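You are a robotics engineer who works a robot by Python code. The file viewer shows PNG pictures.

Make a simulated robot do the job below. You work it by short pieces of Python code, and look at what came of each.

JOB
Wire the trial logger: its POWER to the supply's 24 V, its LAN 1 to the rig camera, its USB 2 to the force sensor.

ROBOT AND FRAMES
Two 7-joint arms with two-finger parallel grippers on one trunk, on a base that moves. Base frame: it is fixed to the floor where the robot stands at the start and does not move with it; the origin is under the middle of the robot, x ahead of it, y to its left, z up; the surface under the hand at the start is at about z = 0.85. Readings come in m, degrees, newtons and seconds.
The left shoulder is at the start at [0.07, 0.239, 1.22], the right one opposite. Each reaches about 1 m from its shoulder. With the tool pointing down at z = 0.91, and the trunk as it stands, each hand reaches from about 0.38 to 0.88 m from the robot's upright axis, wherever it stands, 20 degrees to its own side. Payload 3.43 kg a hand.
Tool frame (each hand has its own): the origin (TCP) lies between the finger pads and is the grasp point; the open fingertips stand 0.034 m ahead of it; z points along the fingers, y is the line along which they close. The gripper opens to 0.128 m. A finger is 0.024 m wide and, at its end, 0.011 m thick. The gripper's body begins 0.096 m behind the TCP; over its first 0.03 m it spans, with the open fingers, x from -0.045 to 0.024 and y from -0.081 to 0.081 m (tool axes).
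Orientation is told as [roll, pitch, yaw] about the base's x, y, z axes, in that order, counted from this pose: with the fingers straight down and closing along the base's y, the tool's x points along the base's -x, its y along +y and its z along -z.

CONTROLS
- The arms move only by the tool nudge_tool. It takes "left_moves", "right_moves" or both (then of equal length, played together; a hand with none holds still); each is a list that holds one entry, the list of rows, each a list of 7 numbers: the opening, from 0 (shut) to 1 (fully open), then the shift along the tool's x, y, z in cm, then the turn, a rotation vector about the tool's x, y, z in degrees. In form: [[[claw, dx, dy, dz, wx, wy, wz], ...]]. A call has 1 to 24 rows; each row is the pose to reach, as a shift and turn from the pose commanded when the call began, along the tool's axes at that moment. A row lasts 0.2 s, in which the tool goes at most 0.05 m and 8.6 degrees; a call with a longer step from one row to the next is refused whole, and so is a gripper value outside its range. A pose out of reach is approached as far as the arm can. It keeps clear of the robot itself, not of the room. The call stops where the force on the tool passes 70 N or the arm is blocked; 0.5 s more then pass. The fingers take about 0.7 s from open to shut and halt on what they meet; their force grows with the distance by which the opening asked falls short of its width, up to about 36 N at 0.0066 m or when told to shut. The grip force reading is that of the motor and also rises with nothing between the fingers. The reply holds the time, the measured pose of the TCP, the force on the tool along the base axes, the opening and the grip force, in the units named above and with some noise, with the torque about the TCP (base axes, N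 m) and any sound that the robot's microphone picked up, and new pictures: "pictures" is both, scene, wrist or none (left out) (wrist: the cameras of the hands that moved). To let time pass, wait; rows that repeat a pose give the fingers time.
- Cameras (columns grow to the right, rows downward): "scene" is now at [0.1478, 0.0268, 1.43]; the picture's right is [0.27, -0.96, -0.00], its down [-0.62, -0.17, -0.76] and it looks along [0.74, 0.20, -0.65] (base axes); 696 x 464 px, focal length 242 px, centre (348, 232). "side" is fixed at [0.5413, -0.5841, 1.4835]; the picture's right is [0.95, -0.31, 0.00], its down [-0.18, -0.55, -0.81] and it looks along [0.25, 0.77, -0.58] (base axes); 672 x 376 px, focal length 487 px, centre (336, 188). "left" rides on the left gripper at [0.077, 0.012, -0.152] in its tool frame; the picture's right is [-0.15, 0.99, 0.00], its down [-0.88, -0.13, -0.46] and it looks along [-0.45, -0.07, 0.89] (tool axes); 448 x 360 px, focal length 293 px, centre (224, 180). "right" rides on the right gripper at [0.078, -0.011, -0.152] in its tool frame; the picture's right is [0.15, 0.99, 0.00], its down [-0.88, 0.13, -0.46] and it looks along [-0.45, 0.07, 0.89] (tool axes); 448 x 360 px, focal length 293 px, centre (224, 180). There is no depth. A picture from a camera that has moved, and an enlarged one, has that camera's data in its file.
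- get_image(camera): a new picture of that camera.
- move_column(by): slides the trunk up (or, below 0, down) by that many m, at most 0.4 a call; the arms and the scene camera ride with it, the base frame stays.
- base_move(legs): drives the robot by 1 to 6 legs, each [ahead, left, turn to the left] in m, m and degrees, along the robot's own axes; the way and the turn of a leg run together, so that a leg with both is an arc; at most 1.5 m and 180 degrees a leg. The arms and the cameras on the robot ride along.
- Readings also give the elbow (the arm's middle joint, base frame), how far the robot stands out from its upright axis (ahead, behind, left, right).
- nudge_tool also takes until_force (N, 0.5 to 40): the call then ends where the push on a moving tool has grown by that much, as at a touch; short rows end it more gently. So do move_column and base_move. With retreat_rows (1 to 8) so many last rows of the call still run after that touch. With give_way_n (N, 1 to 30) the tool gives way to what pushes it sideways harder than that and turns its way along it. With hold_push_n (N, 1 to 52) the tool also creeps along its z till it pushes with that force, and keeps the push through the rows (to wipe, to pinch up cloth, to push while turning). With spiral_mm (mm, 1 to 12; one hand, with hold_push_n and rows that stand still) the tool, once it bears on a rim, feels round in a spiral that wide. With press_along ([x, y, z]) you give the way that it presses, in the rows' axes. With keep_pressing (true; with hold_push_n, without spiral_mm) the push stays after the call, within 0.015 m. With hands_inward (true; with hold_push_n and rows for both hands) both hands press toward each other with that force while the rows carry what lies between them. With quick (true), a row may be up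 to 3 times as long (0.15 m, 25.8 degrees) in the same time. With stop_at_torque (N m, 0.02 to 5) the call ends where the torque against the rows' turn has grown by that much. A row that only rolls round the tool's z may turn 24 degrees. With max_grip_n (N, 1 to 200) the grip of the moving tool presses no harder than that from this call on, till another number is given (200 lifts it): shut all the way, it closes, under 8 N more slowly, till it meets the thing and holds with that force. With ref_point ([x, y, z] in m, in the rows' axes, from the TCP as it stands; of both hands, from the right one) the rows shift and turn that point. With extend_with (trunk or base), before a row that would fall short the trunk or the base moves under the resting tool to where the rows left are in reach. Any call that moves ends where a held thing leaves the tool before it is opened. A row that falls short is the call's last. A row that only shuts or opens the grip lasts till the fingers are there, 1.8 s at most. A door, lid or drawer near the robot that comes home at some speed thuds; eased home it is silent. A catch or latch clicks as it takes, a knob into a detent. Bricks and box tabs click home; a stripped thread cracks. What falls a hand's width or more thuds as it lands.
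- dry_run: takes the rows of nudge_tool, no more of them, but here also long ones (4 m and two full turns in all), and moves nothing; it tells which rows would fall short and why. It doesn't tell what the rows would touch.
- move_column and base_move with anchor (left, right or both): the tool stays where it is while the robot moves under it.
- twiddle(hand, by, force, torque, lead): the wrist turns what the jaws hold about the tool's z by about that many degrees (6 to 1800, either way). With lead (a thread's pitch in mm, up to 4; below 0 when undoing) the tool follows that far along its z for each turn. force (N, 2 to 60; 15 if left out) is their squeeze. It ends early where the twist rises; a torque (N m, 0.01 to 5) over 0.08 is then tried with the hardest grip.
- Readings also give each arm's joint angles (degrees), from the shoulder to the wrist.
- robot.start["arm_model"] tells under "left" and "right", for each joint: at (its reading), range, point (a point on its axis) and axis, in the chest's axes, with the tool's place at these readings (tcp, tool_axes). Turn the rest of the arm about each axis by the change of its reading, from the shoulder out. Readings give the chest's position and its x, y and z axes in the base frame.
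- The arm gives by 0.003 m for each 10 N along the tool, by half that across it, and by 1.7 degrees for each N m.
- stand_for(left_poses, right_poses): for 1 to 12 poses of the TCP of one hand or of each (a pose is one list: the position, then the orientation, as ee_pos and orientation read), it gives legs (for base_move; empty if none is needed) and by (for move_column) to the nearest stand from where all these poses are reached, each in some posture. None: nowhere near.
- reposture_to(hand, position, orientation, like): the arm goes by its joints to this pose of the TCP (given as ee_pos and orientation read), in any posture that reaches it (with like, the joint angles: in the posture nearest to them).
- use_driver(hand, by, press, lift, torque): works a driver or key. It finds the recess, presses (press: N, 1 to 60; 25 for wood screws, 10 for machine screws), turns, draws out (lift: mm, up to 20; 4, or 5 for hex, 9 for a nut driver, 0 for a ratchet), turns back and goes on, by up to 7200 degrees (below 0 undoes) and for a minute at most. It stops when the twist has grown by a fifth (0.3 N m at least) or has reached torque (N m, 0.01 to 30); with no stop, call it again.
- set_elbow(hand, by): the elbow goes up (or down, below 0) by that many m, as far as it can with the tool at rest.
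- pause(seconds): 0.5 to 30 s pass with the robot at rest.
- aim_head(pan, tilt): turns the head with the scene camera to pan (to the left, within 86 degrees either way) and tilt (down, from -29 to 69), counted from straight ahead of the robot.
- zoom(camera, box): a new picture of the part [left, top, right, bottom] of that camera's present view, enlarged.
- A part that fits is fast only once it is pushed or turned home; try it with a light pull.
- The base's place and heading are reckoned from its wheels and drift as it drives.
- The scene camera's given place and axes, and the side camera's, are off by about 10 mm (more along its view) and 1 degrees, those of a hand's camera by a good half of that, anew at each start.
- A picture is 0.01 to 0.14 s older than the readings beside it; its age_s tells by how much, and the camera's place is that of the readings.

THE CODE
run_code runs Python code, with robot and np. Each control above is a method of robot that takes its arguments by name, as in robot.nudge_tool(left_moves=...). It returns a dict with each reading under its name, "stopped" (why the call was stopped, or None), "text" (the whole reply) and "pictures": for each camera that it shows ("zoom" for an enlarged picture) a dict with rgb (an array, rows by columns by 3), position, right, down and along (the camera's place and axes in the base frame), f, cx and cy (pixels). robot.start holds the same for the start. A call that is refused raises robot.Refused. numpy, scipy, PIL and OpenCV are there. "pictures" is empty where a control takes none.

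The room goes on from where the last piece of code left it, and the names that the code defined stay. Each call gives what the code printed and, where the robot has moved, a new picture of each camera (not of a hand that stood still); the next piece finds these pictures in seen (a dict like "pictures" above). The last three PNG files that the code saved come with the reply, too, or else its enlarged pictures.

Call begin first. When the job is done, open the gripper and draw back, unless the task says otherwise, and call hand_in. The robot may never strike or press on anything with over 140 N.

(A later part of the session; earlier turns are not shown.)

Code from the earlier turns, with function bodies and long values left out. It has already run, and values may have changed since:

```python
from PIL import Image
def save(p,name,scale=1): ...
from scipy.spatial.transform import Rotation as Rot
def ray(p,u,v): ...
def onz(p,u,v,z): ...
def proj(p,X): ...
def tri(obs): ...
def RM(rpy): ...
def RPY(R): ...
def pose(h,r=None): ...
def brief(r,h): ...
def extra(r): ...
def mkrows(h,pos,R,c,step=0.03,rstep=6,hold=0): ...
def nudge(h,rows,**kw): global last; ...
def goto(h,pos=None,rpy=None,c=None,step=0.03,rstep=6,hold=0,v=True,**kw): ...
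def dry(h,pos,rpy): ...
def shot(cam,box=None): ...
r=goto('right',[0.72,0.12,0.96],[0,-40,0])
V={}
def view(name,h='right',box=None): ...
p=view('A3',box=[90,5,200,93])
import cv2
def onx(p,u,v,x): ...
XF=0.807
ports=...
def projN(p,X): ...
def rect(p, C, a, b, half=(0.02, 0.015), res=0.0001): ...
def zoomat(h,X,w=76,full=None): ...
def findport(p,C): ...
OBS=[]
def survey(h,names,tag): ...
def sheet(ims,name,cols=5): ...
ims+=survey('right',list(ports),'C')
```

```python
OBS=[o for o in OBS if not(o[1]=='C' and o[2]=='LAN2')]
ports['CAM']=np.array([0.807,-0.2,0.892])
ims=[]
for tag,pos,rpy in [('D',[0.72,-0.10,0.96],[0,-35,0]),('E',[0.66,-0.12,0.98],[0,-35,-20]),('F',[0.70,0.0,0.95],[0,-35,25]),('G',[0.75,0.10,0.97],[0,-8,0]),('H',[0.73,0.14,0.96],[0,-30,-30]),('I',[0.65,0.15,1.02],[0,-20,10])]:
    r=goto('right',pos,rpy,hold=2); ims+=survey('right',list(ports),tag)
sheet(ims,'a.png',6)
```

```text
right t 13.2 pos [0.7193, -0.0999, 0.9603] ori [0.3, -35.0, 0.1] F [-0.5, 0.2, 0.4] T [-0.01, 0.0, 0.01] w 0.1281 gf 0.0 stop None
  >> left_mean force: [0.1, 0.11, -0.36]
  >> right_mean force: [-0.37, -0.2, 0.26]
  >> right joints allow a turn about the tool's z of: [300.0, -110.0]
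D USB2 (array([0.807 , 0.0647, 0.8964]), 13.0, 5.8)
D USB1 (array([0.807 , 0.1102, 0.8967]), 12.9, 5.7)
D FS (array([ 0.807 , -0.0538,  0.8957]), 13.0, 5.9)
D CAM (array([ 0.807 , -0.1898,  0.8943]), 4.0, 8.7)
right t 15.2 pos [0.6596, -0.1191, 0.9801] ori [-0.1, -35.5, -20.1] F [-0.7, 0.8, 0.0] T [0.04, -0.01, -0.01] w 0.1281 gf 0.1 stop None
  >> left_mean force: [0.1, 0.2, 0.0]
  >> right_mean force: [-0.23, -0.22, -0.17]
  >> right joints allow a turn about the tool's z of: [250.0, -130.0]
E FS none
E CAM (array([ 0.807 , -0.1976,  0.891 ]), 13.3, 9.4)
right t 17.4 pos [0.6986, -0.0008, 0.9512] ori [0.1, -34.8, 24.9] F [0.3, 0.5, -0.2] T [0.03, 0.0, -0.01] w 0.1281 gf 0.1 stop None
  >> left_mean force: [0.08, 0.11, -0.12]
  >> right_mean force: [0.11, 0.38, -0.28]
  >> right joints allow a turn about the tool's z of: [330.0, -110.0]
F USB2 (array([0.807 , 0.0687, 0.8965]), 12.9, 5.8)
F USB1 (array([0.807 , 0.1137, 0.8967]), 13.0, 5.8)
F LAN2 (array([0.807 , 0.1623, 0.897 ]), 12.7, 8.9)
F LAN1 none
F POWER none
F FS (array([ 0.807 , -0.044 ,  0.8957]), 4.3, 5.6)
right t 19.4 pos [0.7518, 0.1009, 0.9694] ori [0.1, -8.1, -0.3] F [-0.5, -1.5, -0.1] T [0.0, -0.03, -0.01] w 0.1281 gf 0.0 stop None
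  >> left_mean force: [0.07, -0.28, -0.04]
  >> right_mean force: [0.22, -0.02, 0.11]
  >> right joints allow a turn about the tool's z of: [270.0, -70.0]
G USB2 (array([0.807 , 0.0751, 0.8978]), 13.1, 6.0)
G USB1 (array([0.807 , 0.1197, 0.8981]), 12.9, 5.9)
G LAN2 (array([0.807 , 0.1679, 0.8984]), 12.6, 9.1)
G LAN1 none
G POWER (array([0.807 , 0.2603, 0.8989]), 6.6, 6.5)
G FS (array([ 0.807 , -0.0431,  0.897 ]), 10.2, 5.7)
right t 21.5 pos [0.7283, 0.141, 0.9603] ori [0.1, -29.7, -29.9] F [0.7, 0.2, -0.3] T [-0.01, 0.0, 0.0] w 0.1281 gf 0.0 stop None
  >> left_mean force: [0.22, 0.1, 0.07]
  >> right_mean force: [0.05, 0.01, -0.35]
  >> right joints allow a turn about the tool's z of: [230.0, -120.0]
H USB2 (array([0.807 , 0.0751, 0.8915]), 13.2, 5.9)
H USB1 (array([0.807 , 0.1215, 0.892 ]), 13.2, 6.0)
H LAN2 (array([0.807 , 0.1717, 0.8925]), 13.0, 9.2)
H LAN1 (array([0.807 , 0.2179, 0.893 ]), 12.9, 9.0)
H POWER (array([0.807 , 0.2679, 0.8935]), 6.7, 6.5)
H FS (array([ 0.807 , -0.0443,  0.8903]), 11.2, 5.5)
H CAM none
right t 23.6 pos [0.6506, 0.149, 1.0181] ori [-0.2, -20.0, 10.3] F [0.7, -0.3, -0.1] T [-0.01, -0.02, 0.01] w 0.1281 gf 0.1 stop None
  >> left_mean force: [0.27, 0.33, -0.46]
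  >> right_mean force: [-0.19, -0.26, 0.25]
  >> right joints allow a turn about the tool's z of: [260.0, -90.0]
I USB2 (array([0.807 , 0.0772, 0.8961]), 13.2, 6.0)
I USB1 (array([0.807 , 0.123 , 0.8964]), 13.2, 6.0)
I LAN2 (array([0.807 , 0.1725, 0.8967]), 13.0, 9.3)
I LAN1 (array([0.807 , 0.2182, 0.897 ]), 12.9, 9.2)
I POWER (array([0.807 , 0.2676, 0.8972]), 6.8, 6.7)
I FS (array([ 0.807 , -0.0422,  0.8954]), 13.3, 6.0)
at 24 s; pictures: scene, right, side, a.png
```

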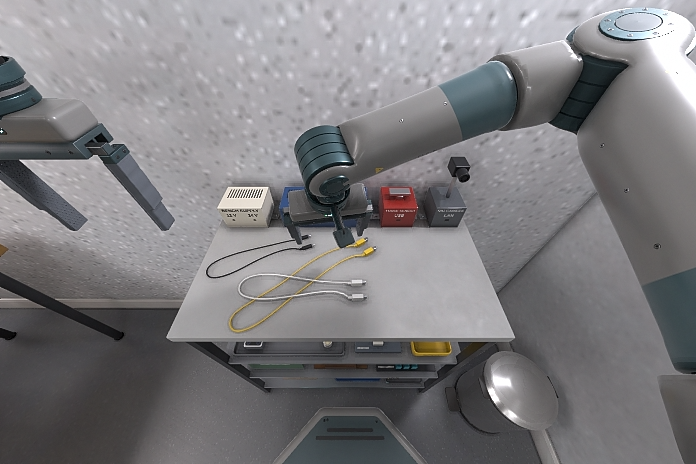

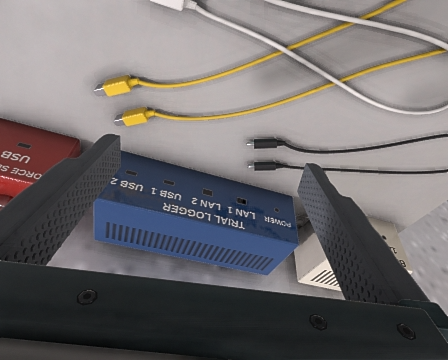

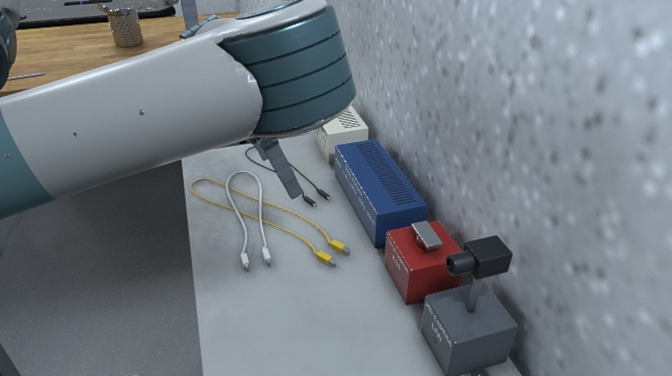

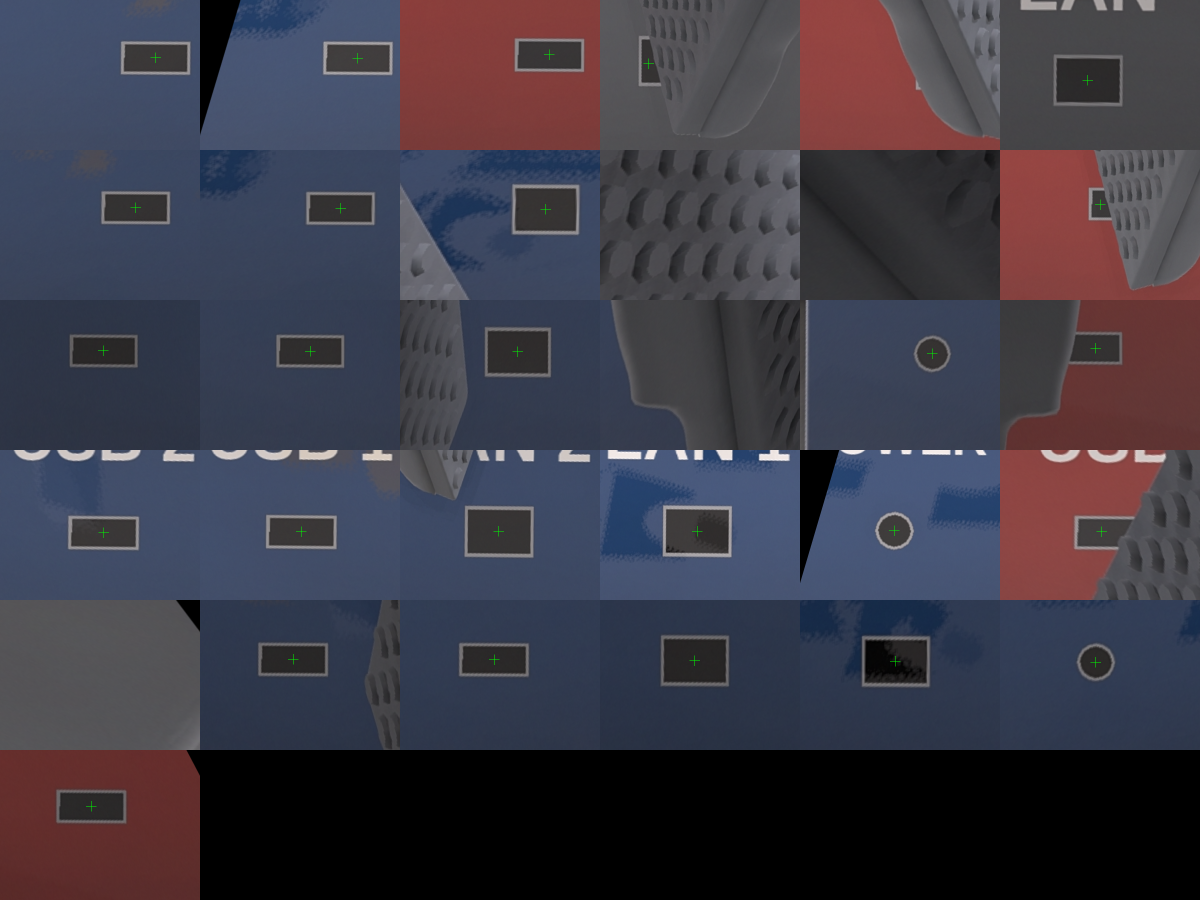

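```python
from scipy.optimize import least_squares
bad={('D','CAM'),('F','FS'),('G','FS'),('H','FS')}
OBS=[o for o in OBS if (o[1],o[2]) not in bad]
def camR(p): 
    M=np.array([p['right'],p['down'],p['along']],float).T
    U,_,Vt=np.linalg.svd(M); return U@Vt
def corr(p,c):
    R=camR(p); q=dict(p)
    q['position']=np.array(p['position'])+R@c[:3]
    R2=R@Rot.from_rotvec(c[3:6]).as_matrix()
    q['right'],q['down'],q['along']=R2.T
    if len(c)>6: q['f']=p['f']*(1+c[6])
    return q
for o in OBS[:12]:
    p=o[3]; t,R=p['tcp']; print(o[1],R.T@(p['position']-t),R.T@p['along'],R.T@p['right'])
names=list(ports)
def solve(usef=False,pose_sig=None):
    tags=sorted(set(o[1] for o in OBS))
    def res(x):
        c=x[:7].copy(); 
        if not usef: c[6]=0
        P=x[7:7+3*len(names)].reshape(-1,3); D=x[7+3*len(names):].reshape(-1,6); out=[]
        for h,tag,n,p,uv in OBS:
            q=corr(p,c)
            if pose_sig: q=corr(q,D[tags.index(tag)])
            X=P[names.index(n)]
            out+=list((proj(q,X)-uv)/p['f']*np.linalg.norm(X-q['position'])/(0.00015 if pose_sig else 0.0007))
        out+=list(c[:3]/0.005)+list(c[3:6]/0.012)+[x[6]/0.01]
        out+=[(P[names.index('CAM')][0]-P[names.index('FS')][0])/0.001]
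        if pose_sig: out+=list((D/np.array([pose_sig[0]]*3+[pose_sig[1]]*3)).ravel())
        return np.array(out)
    x0=np.concatenate([np.zeros(7),np.array([ports[n] for n in names]).ravel(),np.zeros(6*len(tags) if pose_sig else 0)])
    s=least_squares(res,x0,x_scale=0.001)
    cov=np.linalg.pinv(s.jac.T@s.jac)
    print('c',s.x[:7],'sd',np.sqrt(np.diag(cov))[:7],'rms',np.sqrt(np.mean(s.fun**2)))
    P=s.x[7:7+3*len(names)].reshape(-1,3)
    for n,X in zip(names,P): print(n,X)
    if pose_sig: print(s.x[7+3*len(names):].reshape(-1,6)*1000)
    return s
s=solve(); print((s.fun[:2*len(OBS)]*0.7).reshape(-1,2).round(2).T)
s=solve(True); s=solve(False,(0.0005,0.002))
```

```text
A [ 0.0784 -0.0094 -0.1527] [-0.4502  0.0633  0.8907] [0.1438 0.9896 0.0024]
A [ 0.0784 -0.0094 -0.1527] [-0.4502  0.0633  0.8907] [0.1438 0.9896 0.0024]
A [ 0.0784 -0.0094 -0.1527] [-0.4502  0.0633  0.8907] [0.1438 0.9896 0.0024]
A [ 0.0784 -0.0094 -0.1527] [-0.4502  0.0633  0.8907] [0.1438 0.9896 0.0024]
A [ 0.0784 -0.0094 -0.1527] [-0.4502  0.0633  0.8907] [0.1438 0.9896 0.0024]
B [ 0.0784 -0.0103 -0.1523] [-0.452   0.0648  0.8897] [0.1446 0.9895 0.0013]
B [ 0.0784 -0.0103 -0.1523] [-0.452   0.0648  0.8897] [0.1446 0.9895 0.0013]
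B [ 0.0784 -0.0103 -0.1523] [-0.452   0.0648  0.8897] [0.1446 0.9895 0.0013]
C [ 0.0797 -0.0102 -0.1533] [-0.4518  0.0667  0.8896] [0.1477 0.989  0.0009]
C [ 0.0797 -0.0102 -0.1533] [-0.4518  0.0667  0.8896] [0.1477 0.989  0.0009]
C [ 0.0797 -0.0102 -0.1533] [-0.4518  0.0667  0.8896] [0.1477 0.989  0.0009]
C [ 0.0797 -0.0102 -0.1533] [-0.4518  0.0667  0.8896] [0.1477 0.989  0.0009]
c [ 0.0065 -0.0013 -0.0058  0.0097  0.0038 -0.0095  0.    ] sd [0.0013 0.0016 0.0008 0.0035 0.0029 0.0016 0.01  ] rms 0.629322134296843
USB2 [0.8108 0.0805 0.8856]
USB1 [0.8104 0.1283 0.8856]
LAN2 [0.8108 0.1803 0.8851]
LAN1 [0.8112 0.2284 0.8845]
POWER [0.8103 0.2803 0.8847]
FS [ 0.8117 -0.0444  0.8856]
CAM [ 0.8117 -0.1925  0.8833]
[[-0.35 -0.44 -0.52 -0.69  0.41  0.03  0.05 -0.08  0.72  0.68  0.08  0.48
  -0.29 -0.44 -0.08  0.    0.75  0.81  0.6  -0.18 -0.07  0.    0.21  0.07
   0.01  0.17  0.07 -0.37 -0.27 -0.26 -0.24 -0.34 -0.08 -0.23]
 [ 0.41  0.37  0.25 -0.1   0.78 -0.24 -0.15 -0.17  0.55  0.58  0.68  0.62
  -0.23 -0.18 -0.28 -0.   -0.73 -0.41 -0.29  0.17  0.25  0.59  0.74  0.38
   0.07 -0.29 -0.67 -1.32 -0.4  -0.26 -0.05  0.05  0.04 -0.65]]
c [ 0.0062 -0.0012 -0.004   0.0104  0.0042 -0.0095 -0.0063] sd [0.0013 0.0016 0.0021 0.0036 0.0029 0.0016 0.0068] rms 0.6201423081434991
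USB2 [0.8107 0.0802 0.8855]
USB1 [0.8104 0.1281 0.8855]
LAN2 [0.8107 0.1801 0.8851]
LAN1 [0.8111 0.2281 0.8845]
POWER [0.8101 0.28   0.8847]
FS [ 0.8117 -0.0446  0.8856]
CAM [ 0.8117 -0.1928  0.8831]
c [ 0.0075 -0.0057 -0.0053 -0.0026  0.0045 -0.0094  0.    ] sd [0.0013 0.0015 0.0014 0.0035 0.003  0.0031 0.01  ] rms 0.36115326997911273
USB2 [0.8105 0.0816 0.8847]
USB1 [0.8101 0.1294 0.8848]
LAN2 [0.8098 0.1813 0.8848]
LAN1 [0.8094 0.2291 0.8849]
POWER [0.8089 0.2807 0.885 ]
FS [ 0.8115 -0.0433  0.8845]
CAM [ 0.8115 -0.191   0.8837]
[[-0.3449  0.1512  0.0661 -0.9094 -0.129  -0.5065]
 [-0.0962  0.0312  0.1665 -0.1748 -0.337  -0.0096]
 [ 0.438   0.3768  0.2104 -1.572   0.9535  0.1578]
 [ 0.0113 -0.1849  0.0955  0.8713 -0.5143  0.7977]
 [ 0.     -0.     -0.      0.     -0.      0.    ]
 [ 0.2343 -0.3287 -0.0196  1.3879  1.2441  0.5637]
 [-0.1406  0.2581 -0.3307 -1.3063  0.1487  0.1023]
 [-0.0649 -0.1012 -0.1204 -0.1859 -0.2772 -1.7522]
 [ 0.0385 -0.2588 -0.1211  1.8157 -0.9626  0.386 ]]
at 24 s; pictures: none, as the robot has not moved
```

```python
CAL={'right':s.x[:6].copy()}
P=s.x[7:7+3*len(names)].reshape(-1,3)
for n,X in zip(names,P): ports[n]=X.copy()
for i in range(4):
    r=robot.get_image(camera='right'); p=r['pictures']['right']; print(p['position'],p['along'],r.get('right_ee_pos'))
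print(r['text'])
dry('right',[0.59,0.07,0.93],[0,-35,70])
```

```text
[0.5297 0.1177 1.135 ] [ 0.7077  0.1909 -0.6802] None
[0.5297 0.1177 1.135 ] [ 0.7077  0.1909 -0.6802] None
[0.5297 0.1177 1.135 ] [ 0.7077  0.1909 -0.6802] None
[0.5297 0.1177 1.135 ] [ 0.7077  0.1909 -0.6802] None
taken
every row is in reach
at 24 s; pictures: scene, side
```

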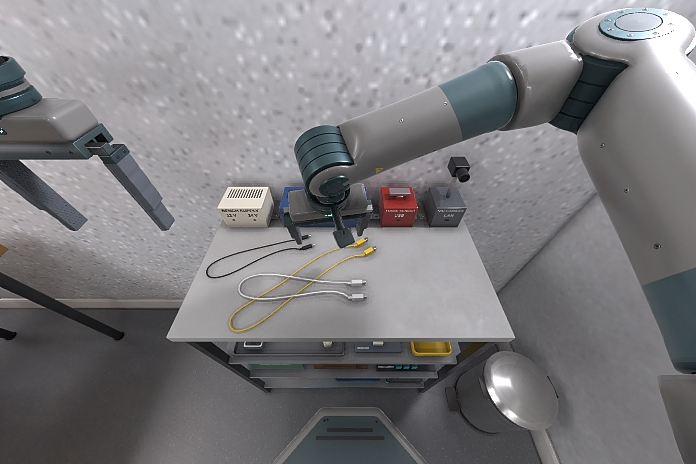

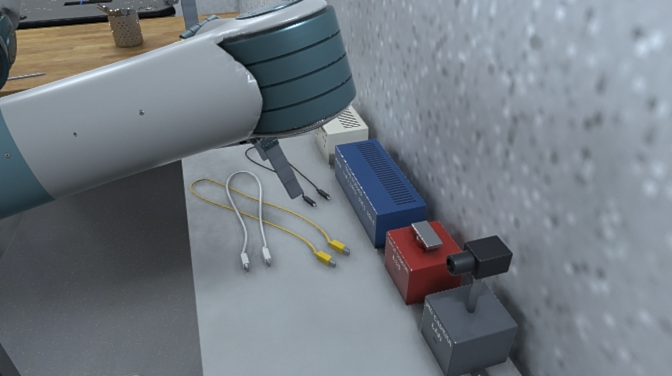

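```python
r=goto('right',[0.585,0.08,0.92],[0,-35,70],hold=2); print(r['right_joint angles'],r['right_elbow'])
def C(p,h='right'): return corr(p,CAL[h])
def flip(p,name,scale=2):
    im=Image.fromarray(p['rgb']); im=im.resize((int(im.width*scale),int(im.height*scale)),Image.LANCZOS); im.save(name)
full=shot('right')
V['w1a']=zoomat('right',[0.606,0.075,0.857],90,C(full)); save(V['w1a'],'a.png',2)
V['w2a']=zoomat('right',[0.566,0.075,0.857],90,C(full)); save(V['w2a'],'b.png',2)
```

```text
right t 26.3 pos [0.5848, 0.0816, 0.9209] ori [0.0, -35.2, 69.7] F [-0.3, 0.6, 0.4] T [-0.02, 0.0, 0.01] w 0.1281 gf 0.0 stop None
  >> left_mean force: [0.54, 0.22, 0.32]
  >> right_mean force: [-0.15, 0.1, -0.63]
  >> right joints allow a turn about the tool's z of: [360.0, -80.0]
[95.9, 34.5, -118.1, 135.3, -132.6, 42.0, -131.0] [0.5718, -0.3582, 1.242]
at 26 s; pictures: scene, right, side, a.png, b.png
```

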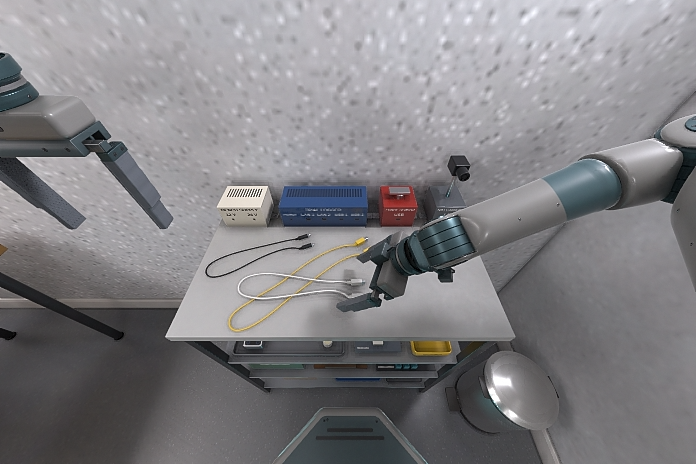

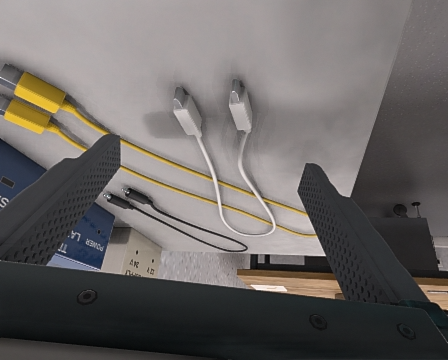

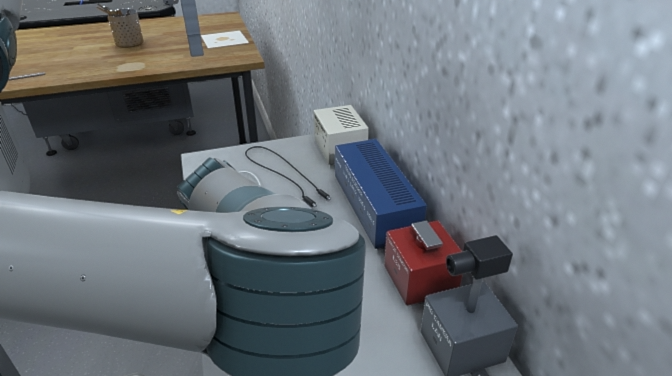

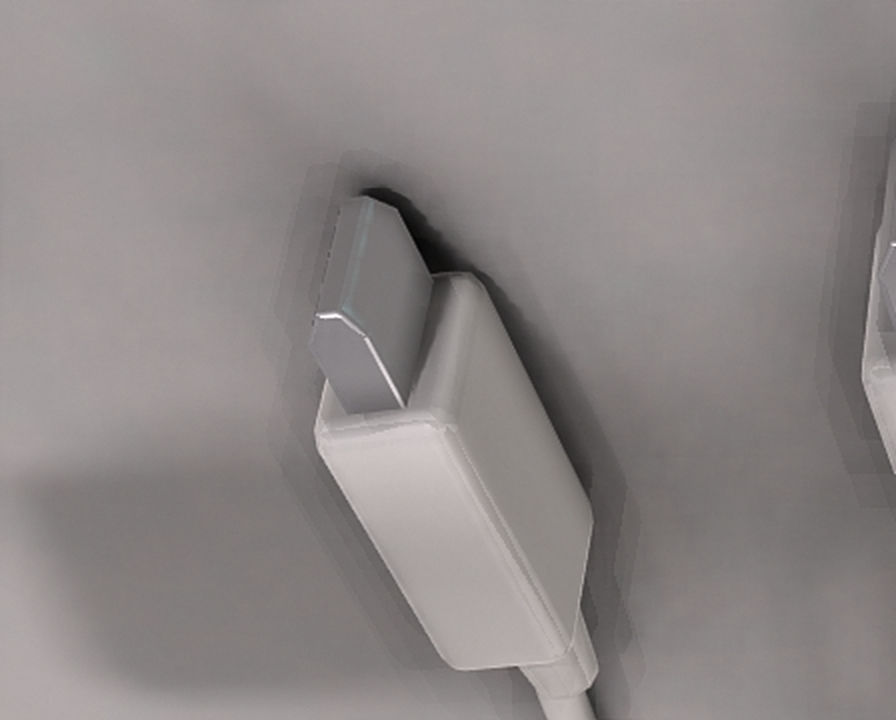

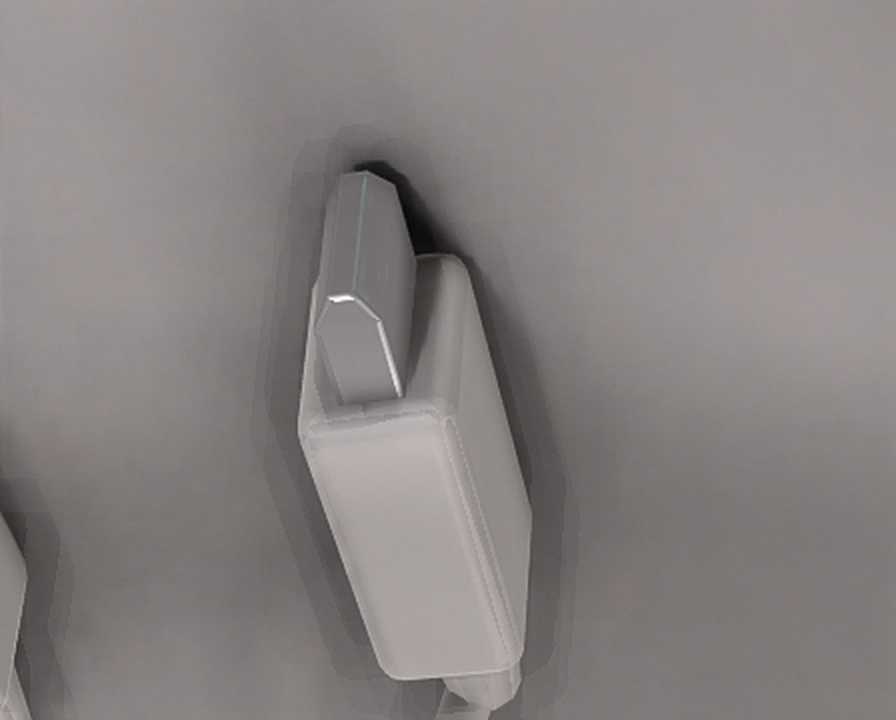

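```python
V['w_full']=shot('right'); V['w_full']['tcp']=pose('right')
r=goto('right',[0.68,0.04,0.93],[0,-35,70],hold=2)
r=goto('right',[0.685,0.055,0.92],[0,-35,80],hold=2)
full=shot('right')
V['y1a']=zoomat('right',[0.745,0.06,0.857],90,C(full)); save(V['y1a'],'a.png',2)
V['y2a']=zoomat('right',[0.712,0.036,0.857],90,C(full)); save(V['y2a'],'b.png',2)
V['ka']=zoomat('right',[0.75,0.22,0.857],76,C(full)); save(V['ka'],'c.png',2)
```

```text
right t 27.8 pos [0.6802, 0.0391, 0.9308] ori [0.0, -34.9, 69.9] F [-0.4, -0.1, 0.2] T [0.03, 0.01, 0.0] w 0.1281 gf 0.1 stop None
  >> left_mean force: [-0.51, -0.2, -0.21]
  >> right_mean force: [0.19, -0.15, 0.01]
  >> right joints allow a turn about the tool's z of: [350.0, -50.0]
right t 29.0 pos [0.685, 0.0509, 0.9226] ori [-0.3, -35.0, 77.8] F [0.5, 0.0, 0.7] T [0.0, 0.01, 0.01] w 0.1281 gf 0.1 stop None
  >> right hand out of reach, approached as far as the arm can: row 2 (row 2: joint 3, 7 at its end (1 is at the shoulder); short by 0.005 m and 3.0 degrees)
  >> right joints allow a turn about the tool's z of: [350.0, -10.0]
at 29 s; pictures: scene, right, side, a.png, b.png, c.png
```

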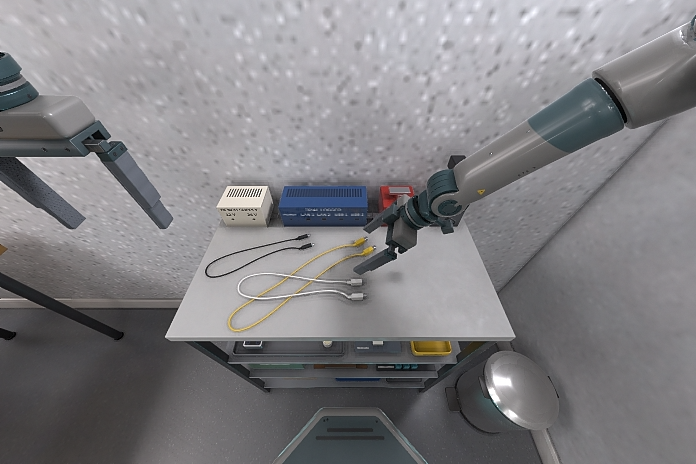

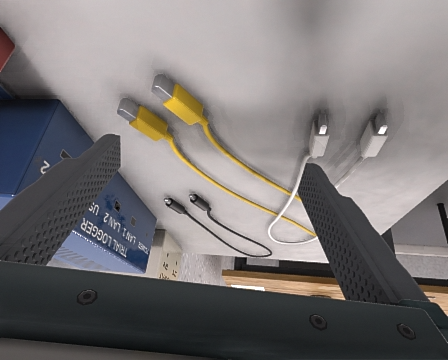

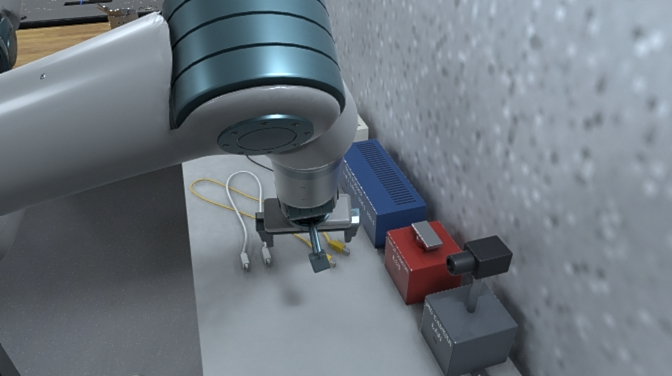

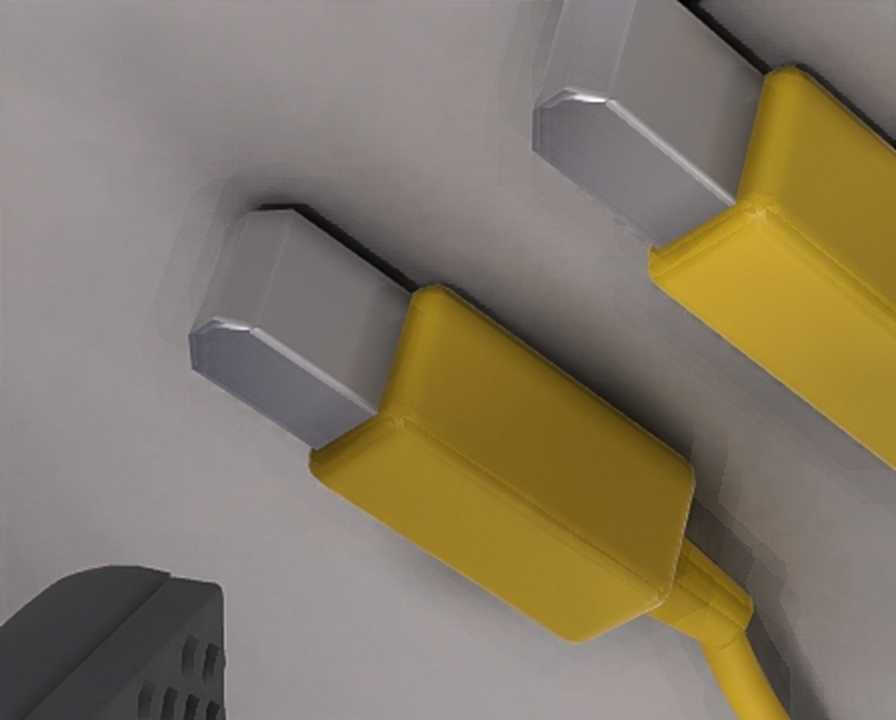

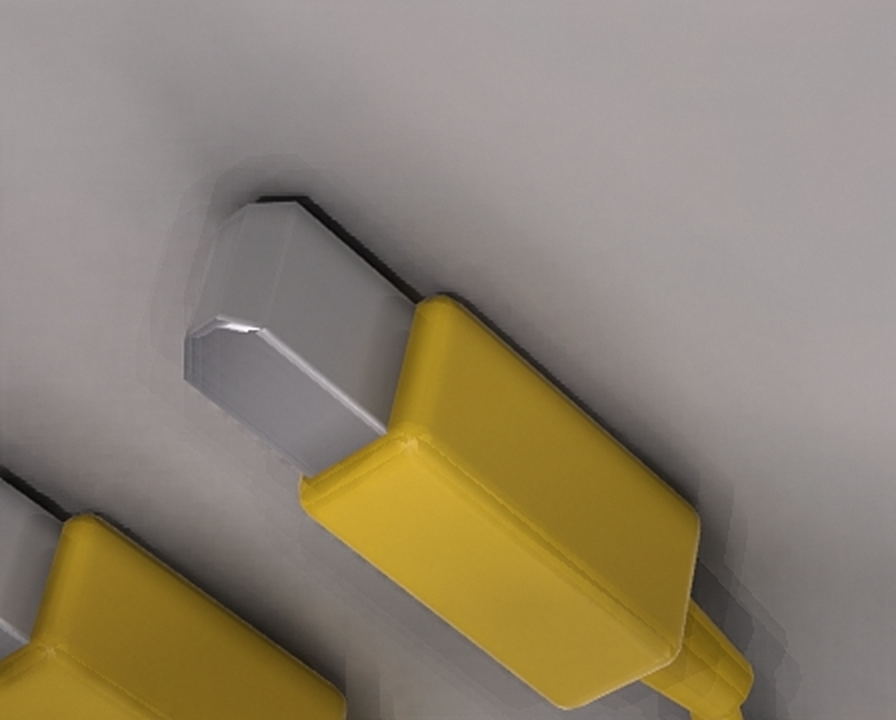

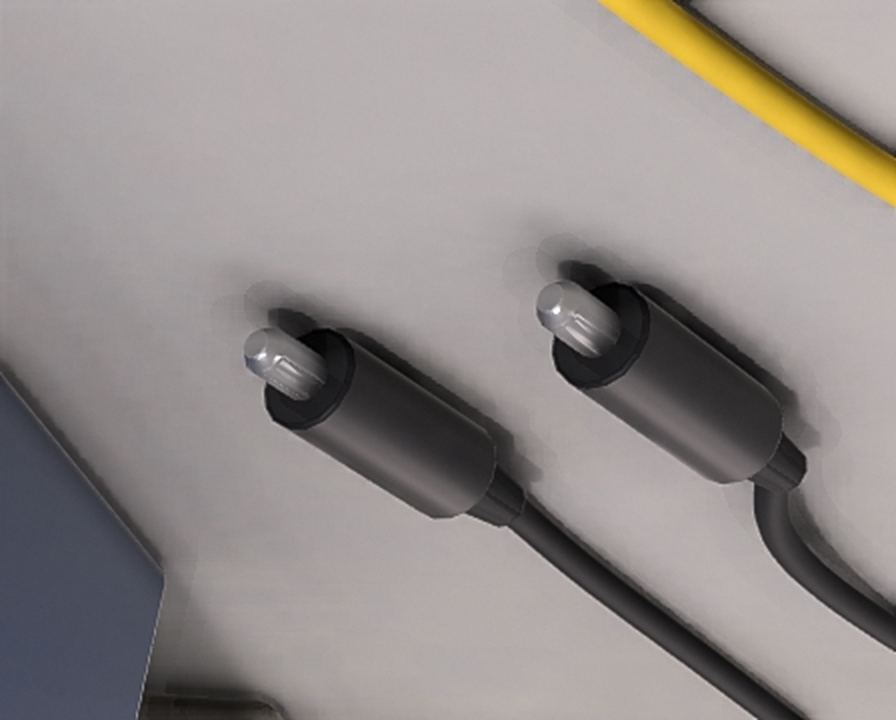

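```python
r=goto('right',[0.62,0.06,1.0],[0,-10,30],hold=0)
r=goto('right',[0.62,0.08,0.97],[0,10,-60],hold=0)
r=goto('right',[0.60,0.11,0.93],[0,20,-90],hold=2); print(r['right_joint angles'],r['right_elbow'])
full=shot('right')
V['w1b']=zoomat('right',[0.606,0.075,0.857],90,C(full)); save(V['w1b'],'a.png',2)
V['w2b']=zoomat('right',[0.566,0.075,0.857],90,C(full)); save(V['w2b'],'b.png',2)
```

```text
right t 31.3 pos [0.6178, 0.0605, 1.0] ori [0.1, -9.9, 29.9] F [0.3, 0.6, -0.7] T [-0.02, -0.01, -0.03] w 0.1281 gf 0.0 stop None
  >> right joints allow a turn about the tool's z of: [290.0, -60.0]
right t 35.0 pos [0.62, 0.0809, 0.9687] ori [0.2, 9.8, -59.9] F [0.1, -1.3, -0.4] T [0.0, 0.02, 0.0] w 0.1281 gf 0.0 stop None
  >> right joints allow a turn about the tool's z of: [230.0, -140.0]
right t 37.4 pos [0.5995, 0.1103, 0.9296] ori [-0.3, 20.4, -90.2] F [-0.2, -0.5, 0.2] T [-0.02, 0.01, -0.01] w 0.1281 gf 0.2 stop None
  >> left_mean force: [-0.07, 0.14, -0.09]
  >> right_mean force: [0.22, 0.06, 0.03]
  >> right joints allow a turn about the tool's z of: [160.0, -180.0]
[109.7, 19.1, -125.7, 122.1, -92.1, 35.8, 9.5] [0.5973, -0.2572, 1.3403]
at 37 s; pictures: scene, right, side, a.png, b.png
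```

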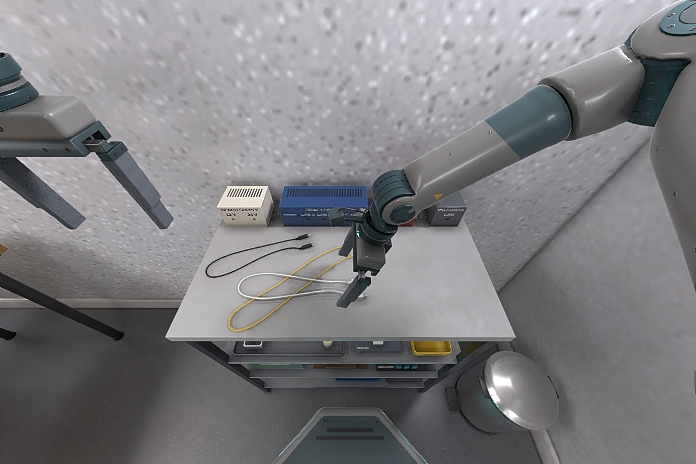

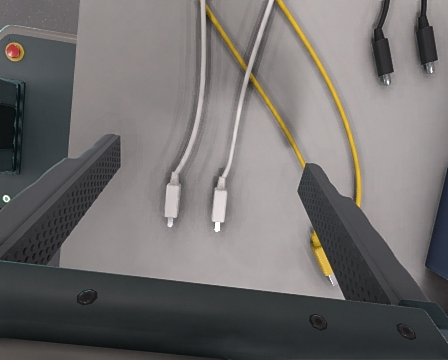

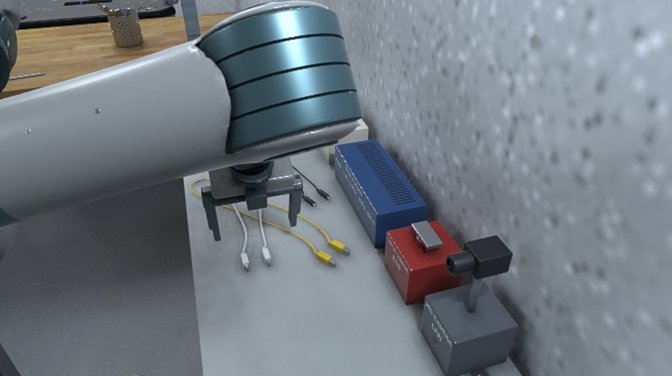

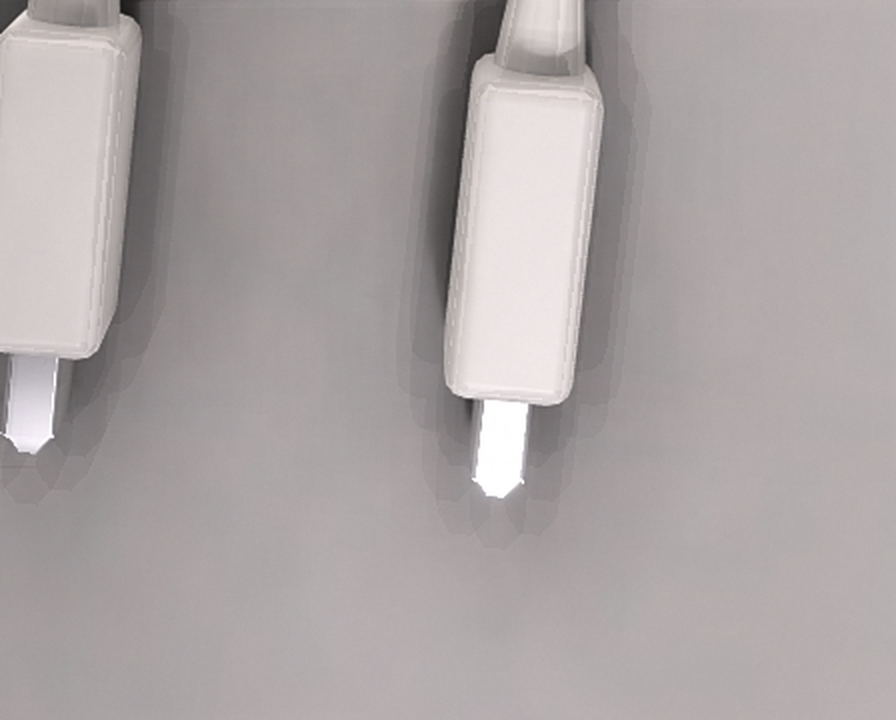

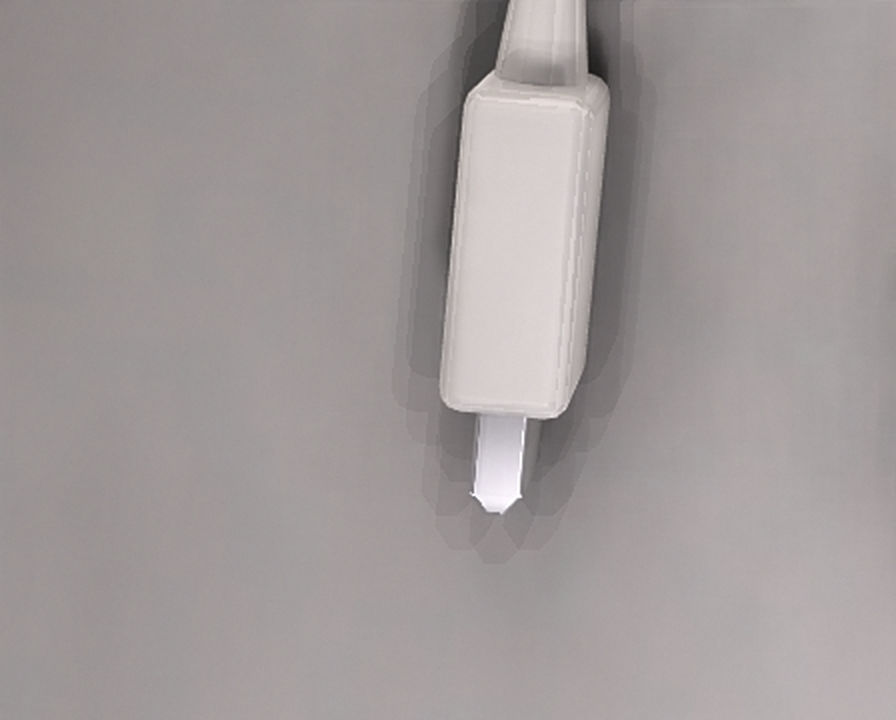

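```python
def T(*a):
    X,e=tri([(C(V[n]),u/2,v/2) for n,u,v in a]); print(X,np.round(np.array(e).ravel(),1)); return X
print('w1'); T(('w1b',498,495),('w1a',326,315)); T(('w1b',448,388),('w1a',448,428)); T(('w1b',568,398),('w1a',316,432)); T(('w1b',483,90),('w1a',568,655)); T(('w1b',600,100),('w1a',455,668))
print('w2'); T(('w2b',496,512),('w2a',341,297)); T(('w2b',443,403),('w2a',445,417)); T(('w2b',562,413),('w2a',303,430)); T(('w2b',467,97),('w2a',520,665)); T(('w2b',590,108),('w2a',387,678))
r=goto('right',[0.70,0.09,0.95],[0,20,-70],hold=2)
full=shot('right')
V['y1b']=zoomat('right',[0.745,0.06,0.857],90,C(full)); save(V['y1b'],'a.png',2)
V['y2b']=zoomat('right',[0.712,0.036,0.857],90,C(full)); save(V['y2b'],'b.png',2)
r=goto('right',[0.72,0.24,0.96],[0,20,-70],hold=2)
full=shot('right')
V['kb']=zoomat('right',[0.75,0.23,0.857],110,C(full)); save(V['kb'],'c.png',2)
```

```text
w1
[0.6115 0.0651 0.8613] [-3.  -1.8 -4.5 -0.2]
[0.6057 0.0745 0.8636] [-3.5 -1.9 -4.9 -0.2]
[0.616  0.0748 0.8626] [-3.7 -2.2 -5.3 -0.1]
[0.605  0.1003 0.8638] [-3.9 -2.  -4.8 -0.3]
[0.6146 0.1009 0.8639] [-4.8 -2.6 -5.9 -0.2]
w2
[0.5711 0.0636 0.8616] [-3.7 -1.5 -5.3 -0.6]
[0.5658 0.073  0.8636] [-3.5 -1.3 -4.7 -0.6]
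[0.5756 0.0734 0.8632] [-4.2 -1.8 -5.7 -0.6]
[0.5646 0.0991 0.8637] [-3.6 -1.4 -4.3 -0.6]
[0.5747 0.0996 0.8636] [-4.1 -1.7 -4.9 -0.6]
right t 38.9 pos [0.6997, 0.0895, 0.9526] ori [0.0, 19.5, -70.0] F [-0.2, 0.4, -0.7] T [0.03, 0.02, -0.01] w 0.1281 gf 0.1 stop None
  >> left_mean force: [0.06, 0.03, -0.04]
  >> right_mean force: [0.56, 0.07, 0.22]
  >> right joints allow a turn about the tool's z of: [240.0, -130.0]
right t 40.8 pos [0.7206, 0.2387, 0.9592] ori [-0.2, 19.9, -70.0] F [0.2, 0.6, -0.5] T [-0.02, -0.05, 0.05] w 0.1281 gf 0.1 stop None
  >> left_mean force: [-0.06, -0.39, -0.02]
  >> right_mean force: [0.45, 0.31, 0.09]
  >> right joints allow a turn about the tool's z of: [250.0, -130.0]
at 41 s; pictures: scene, right, side, a.png, b.png, c.png
```

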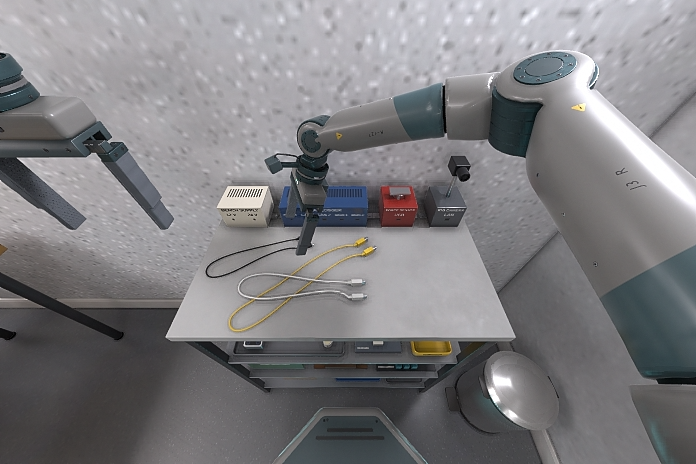

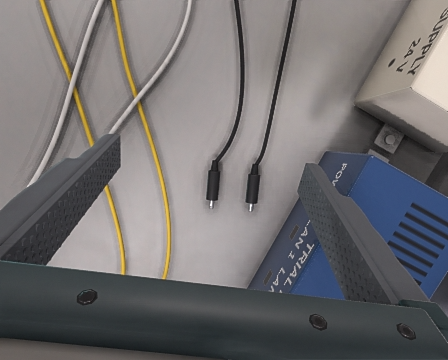

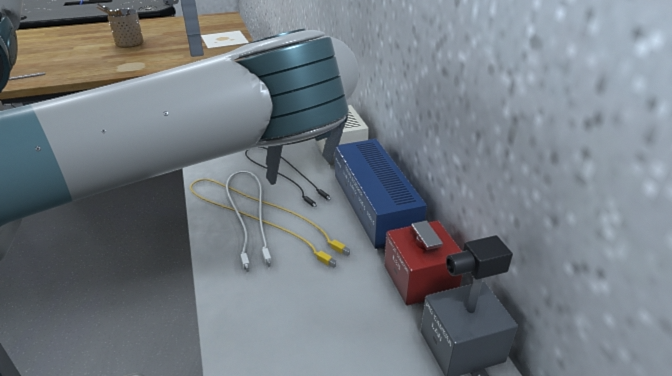

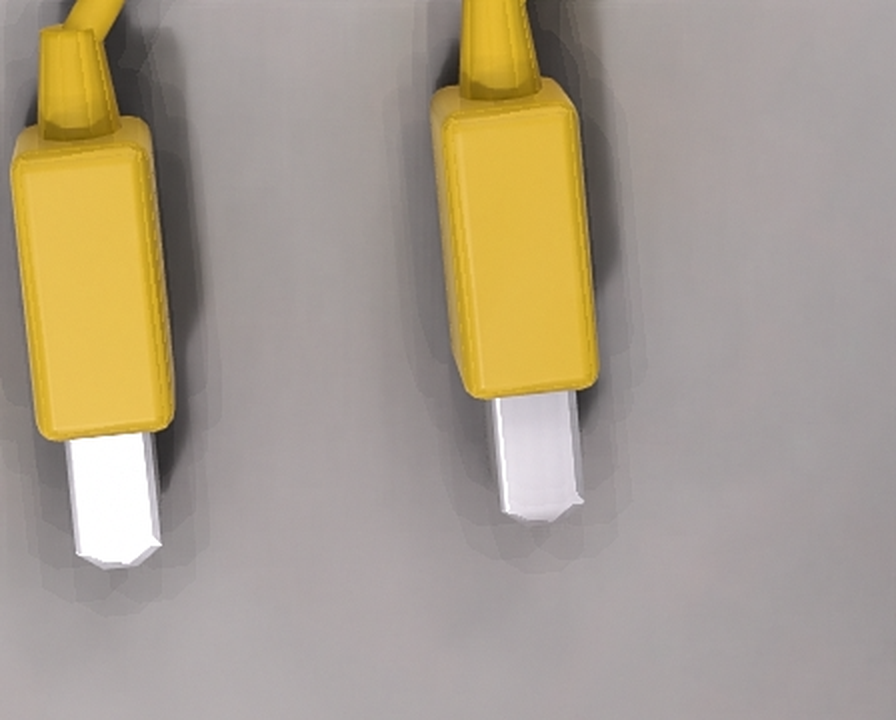

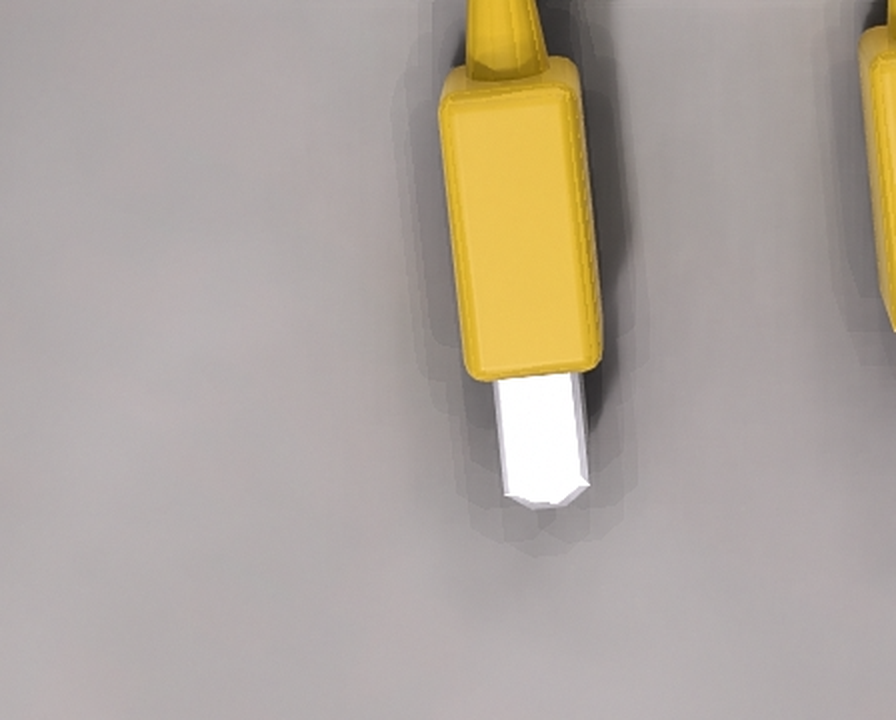

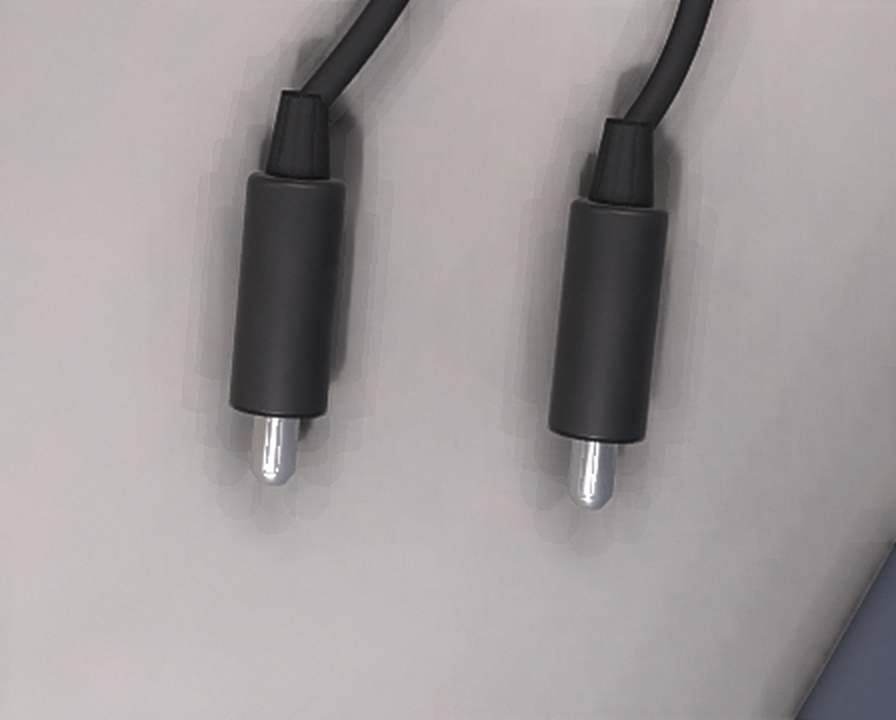

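```python
print('y1'); T(('y1b',545,521),('y1a',216,319)); T(('y1b',470,392),('y1a',397,420)); T(('y1b',597,380),('y1a',311,460)); T(('y1b',445,120),('y1a',665,600)); T(('y1b',575,103),('y1a',572,642)); T(('y1b',503,512),('y1a',257,329)); T(('y1b',584,501),('y1a',191,369))
print('y2'); T(('y2b',548,508),('y2a',217,317)); T(('y2b',468,375),('y2a',410,438)); T(('y2b',600,365),('y2a',301,498)); T(('y2b',442,100),('y2a',675,660)); T(('y2b',575,90),('y2a',566,708))
print('y2 bottom'); 
for n,u,v in [('y2a',440,296),('y2a',698,515),('y2a',298,203),('w2a',462,258),('w2a',395,185)]: print(n,onz(C(V[n]),u/2,v/2,0.849))
print('k'); T(('kb',592,509),('ka',258,346)); T(('kb',272,485),('ka',551,298)); T(('kb',630,121),('ka',510,508)); T(('kb',303,93),('ka',792,474))
for u,v in [(549,430),(646,437),(571,205),(668,212),(230,405),(327,412),(248,178),(345,183)]: print(onz(C(V['kb']),u/2,v/2,0.854))
```

```text
y1
[0.7595 0.0514 0.8608] [-2.  -2.3 -4.   0.1]
[0.7471 0.0594 0.8633] [ 0.4  0.4  0.8 -0. ]
[0.7571 0.0659 0.862 ] [-0.9 -1.  -1.6  0. ]
[0.7323 0.081  0.8634] [-0.2 -0.2 -0.3 -0. ]
[0.7423 0.088  0.8628] [-0.  -0.  -0.1  0. ]
[0.7553 0.0506 0.8624] [-1.2 -1.3 -2.4  0.1]
[0.7619 0.055  0.8625] [-0. -0. -0.  0.]
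y2
[0.7259 0.0287 0.8609] [-2.3 -2.3 -4.8 -0.1]
[0.7136 0.0371 0.8633] [0.7 0.7 1.4 0.1]
[0.7237 0.0436 0.8627] [-1.1 -1.1 -2.2 -0.1]
[0.6992 0.0592 0.8635] [0.1 0.1 0.2 0. ]
[0.7091 0.0657 0.8629] [-1.7 -1.4 -2.7 -0.1]
y2 bottom
y2a [0.7145 0.0381 0.849 ]
y2a [0.6995 0.0597 0.849 ]
y2a [0.7225 0.03   0.849 ]
w2a [0.565  0.0736 0.849 ]
w2a [0.5684 0.0667 0.849 ]
k
[0.7731 0.2222 0.8557] [-2.9 -2.7 -4.5  0.4]
[0.7379 0.2067 0.8555] [-2.2 -1.9 -3.4  0. ]
[0.7543 0.2652 0.8556] [-2.8 -2.4 -3.8  0.1]
[0.7188 0.2498 0.8556] [-2.8 -2.1 -3.7 -0.2]
[0.7651 0.2278 0.854 ]
[0.776  0.2326 0.854 ]
[0.7541 0.253  0.854 ]
[0.7648 0.2578 0.854 ]
[0.7297 0.2125 0.854 ]
[0.7404 0.2172 0.854 ]
[0.7187 0.2376 0.854 ]
[0.7291 0.2425 0.854 ]
at 41 s; pictures: none, as the robot has not moved
```

```python
# mean nominal camera pose in tool frame
allp=[o[3] for o in OBS]+[v for v in V.values() if 'tcp' in v]
uniq={tuple(np.round(p['position'],4)):p for p in allp}.values()
tp=np.array([p['tcp'][1].T@(p['position']-p['tcp'][0]) for p in uniq]); 
Rs=Rot.from_matrix(np.array([p['tcp'][1].T@camR(p) for p in uniq]))
print(tp.mean(0),tp.std(0),(Rs*Rs.mean().inv()).as_rotvec(degrees=True).std(0)); print(Rs.mean().as_matrix().T)
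CT={'right':(tp.mean(0),Rs.mean().as_matrix())}
def toolcam(p,h='right',c=None):
    q=dict(p); q['position']=CT[h][0]; q['right'],q['down'],q['along']=CT[h][1].T
    return corr(q,CAL[h] if c is None else c)
print(toolcam(V['A'])['position'])
fa=shot('right',[75,115,150,175]); save(fa,'a.png',2)
fb=shot('right',[275,150,350,210]); save(fb,'b.png',2)
def ony(p,u,v,y):
    o,d=ray(p,u,v); return o+d*(y-o[1])/d[1]
for u,v in [(355,263),(293,455)]: print(ony(toolcam(V['A2']),u/2,v/2,0.064))
sc=shot('scene'); sd=shot('side')
print(tri([(sc,464,176),(sd,452,265)])); print(tri([(sc,459,162),(sd,490,248)]))
print(tri([(sc,466,206),(sd,452,349)]))
```

```text
[ 0.078  -0.0106 -0.1521] [0.0011 0.0008 0.0008] [0.0893 0.0762 0.0791]
[[ 0.1465  0.9892  0.0003]
 [-0.8803  0.1305 -0.4562]
 [-0.4513  0.0666  0.8899]]
[ 0.0865 -0.0043 -0.1542]
[0.015  0.064  0.0288]
[-0.0073  0.064   0.0292]
(array([ 0.817 , -0.2055,  1.041 ]), [array([-0.4696, -1.6087]), array([-1.8743,  2.9148])])
(array([ 0.8699, -0.2044,  1.052 ]), [array([-0.5175, -2.2149]), array([-2.4766,  4.1223])])
(array([ 0.8118, -0.2493,  0.934 ]), [array([-0.0442, -0.0783]), array([-0.1444,  0.1253])])
at 41 s; pictures: a.png, b.png
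```

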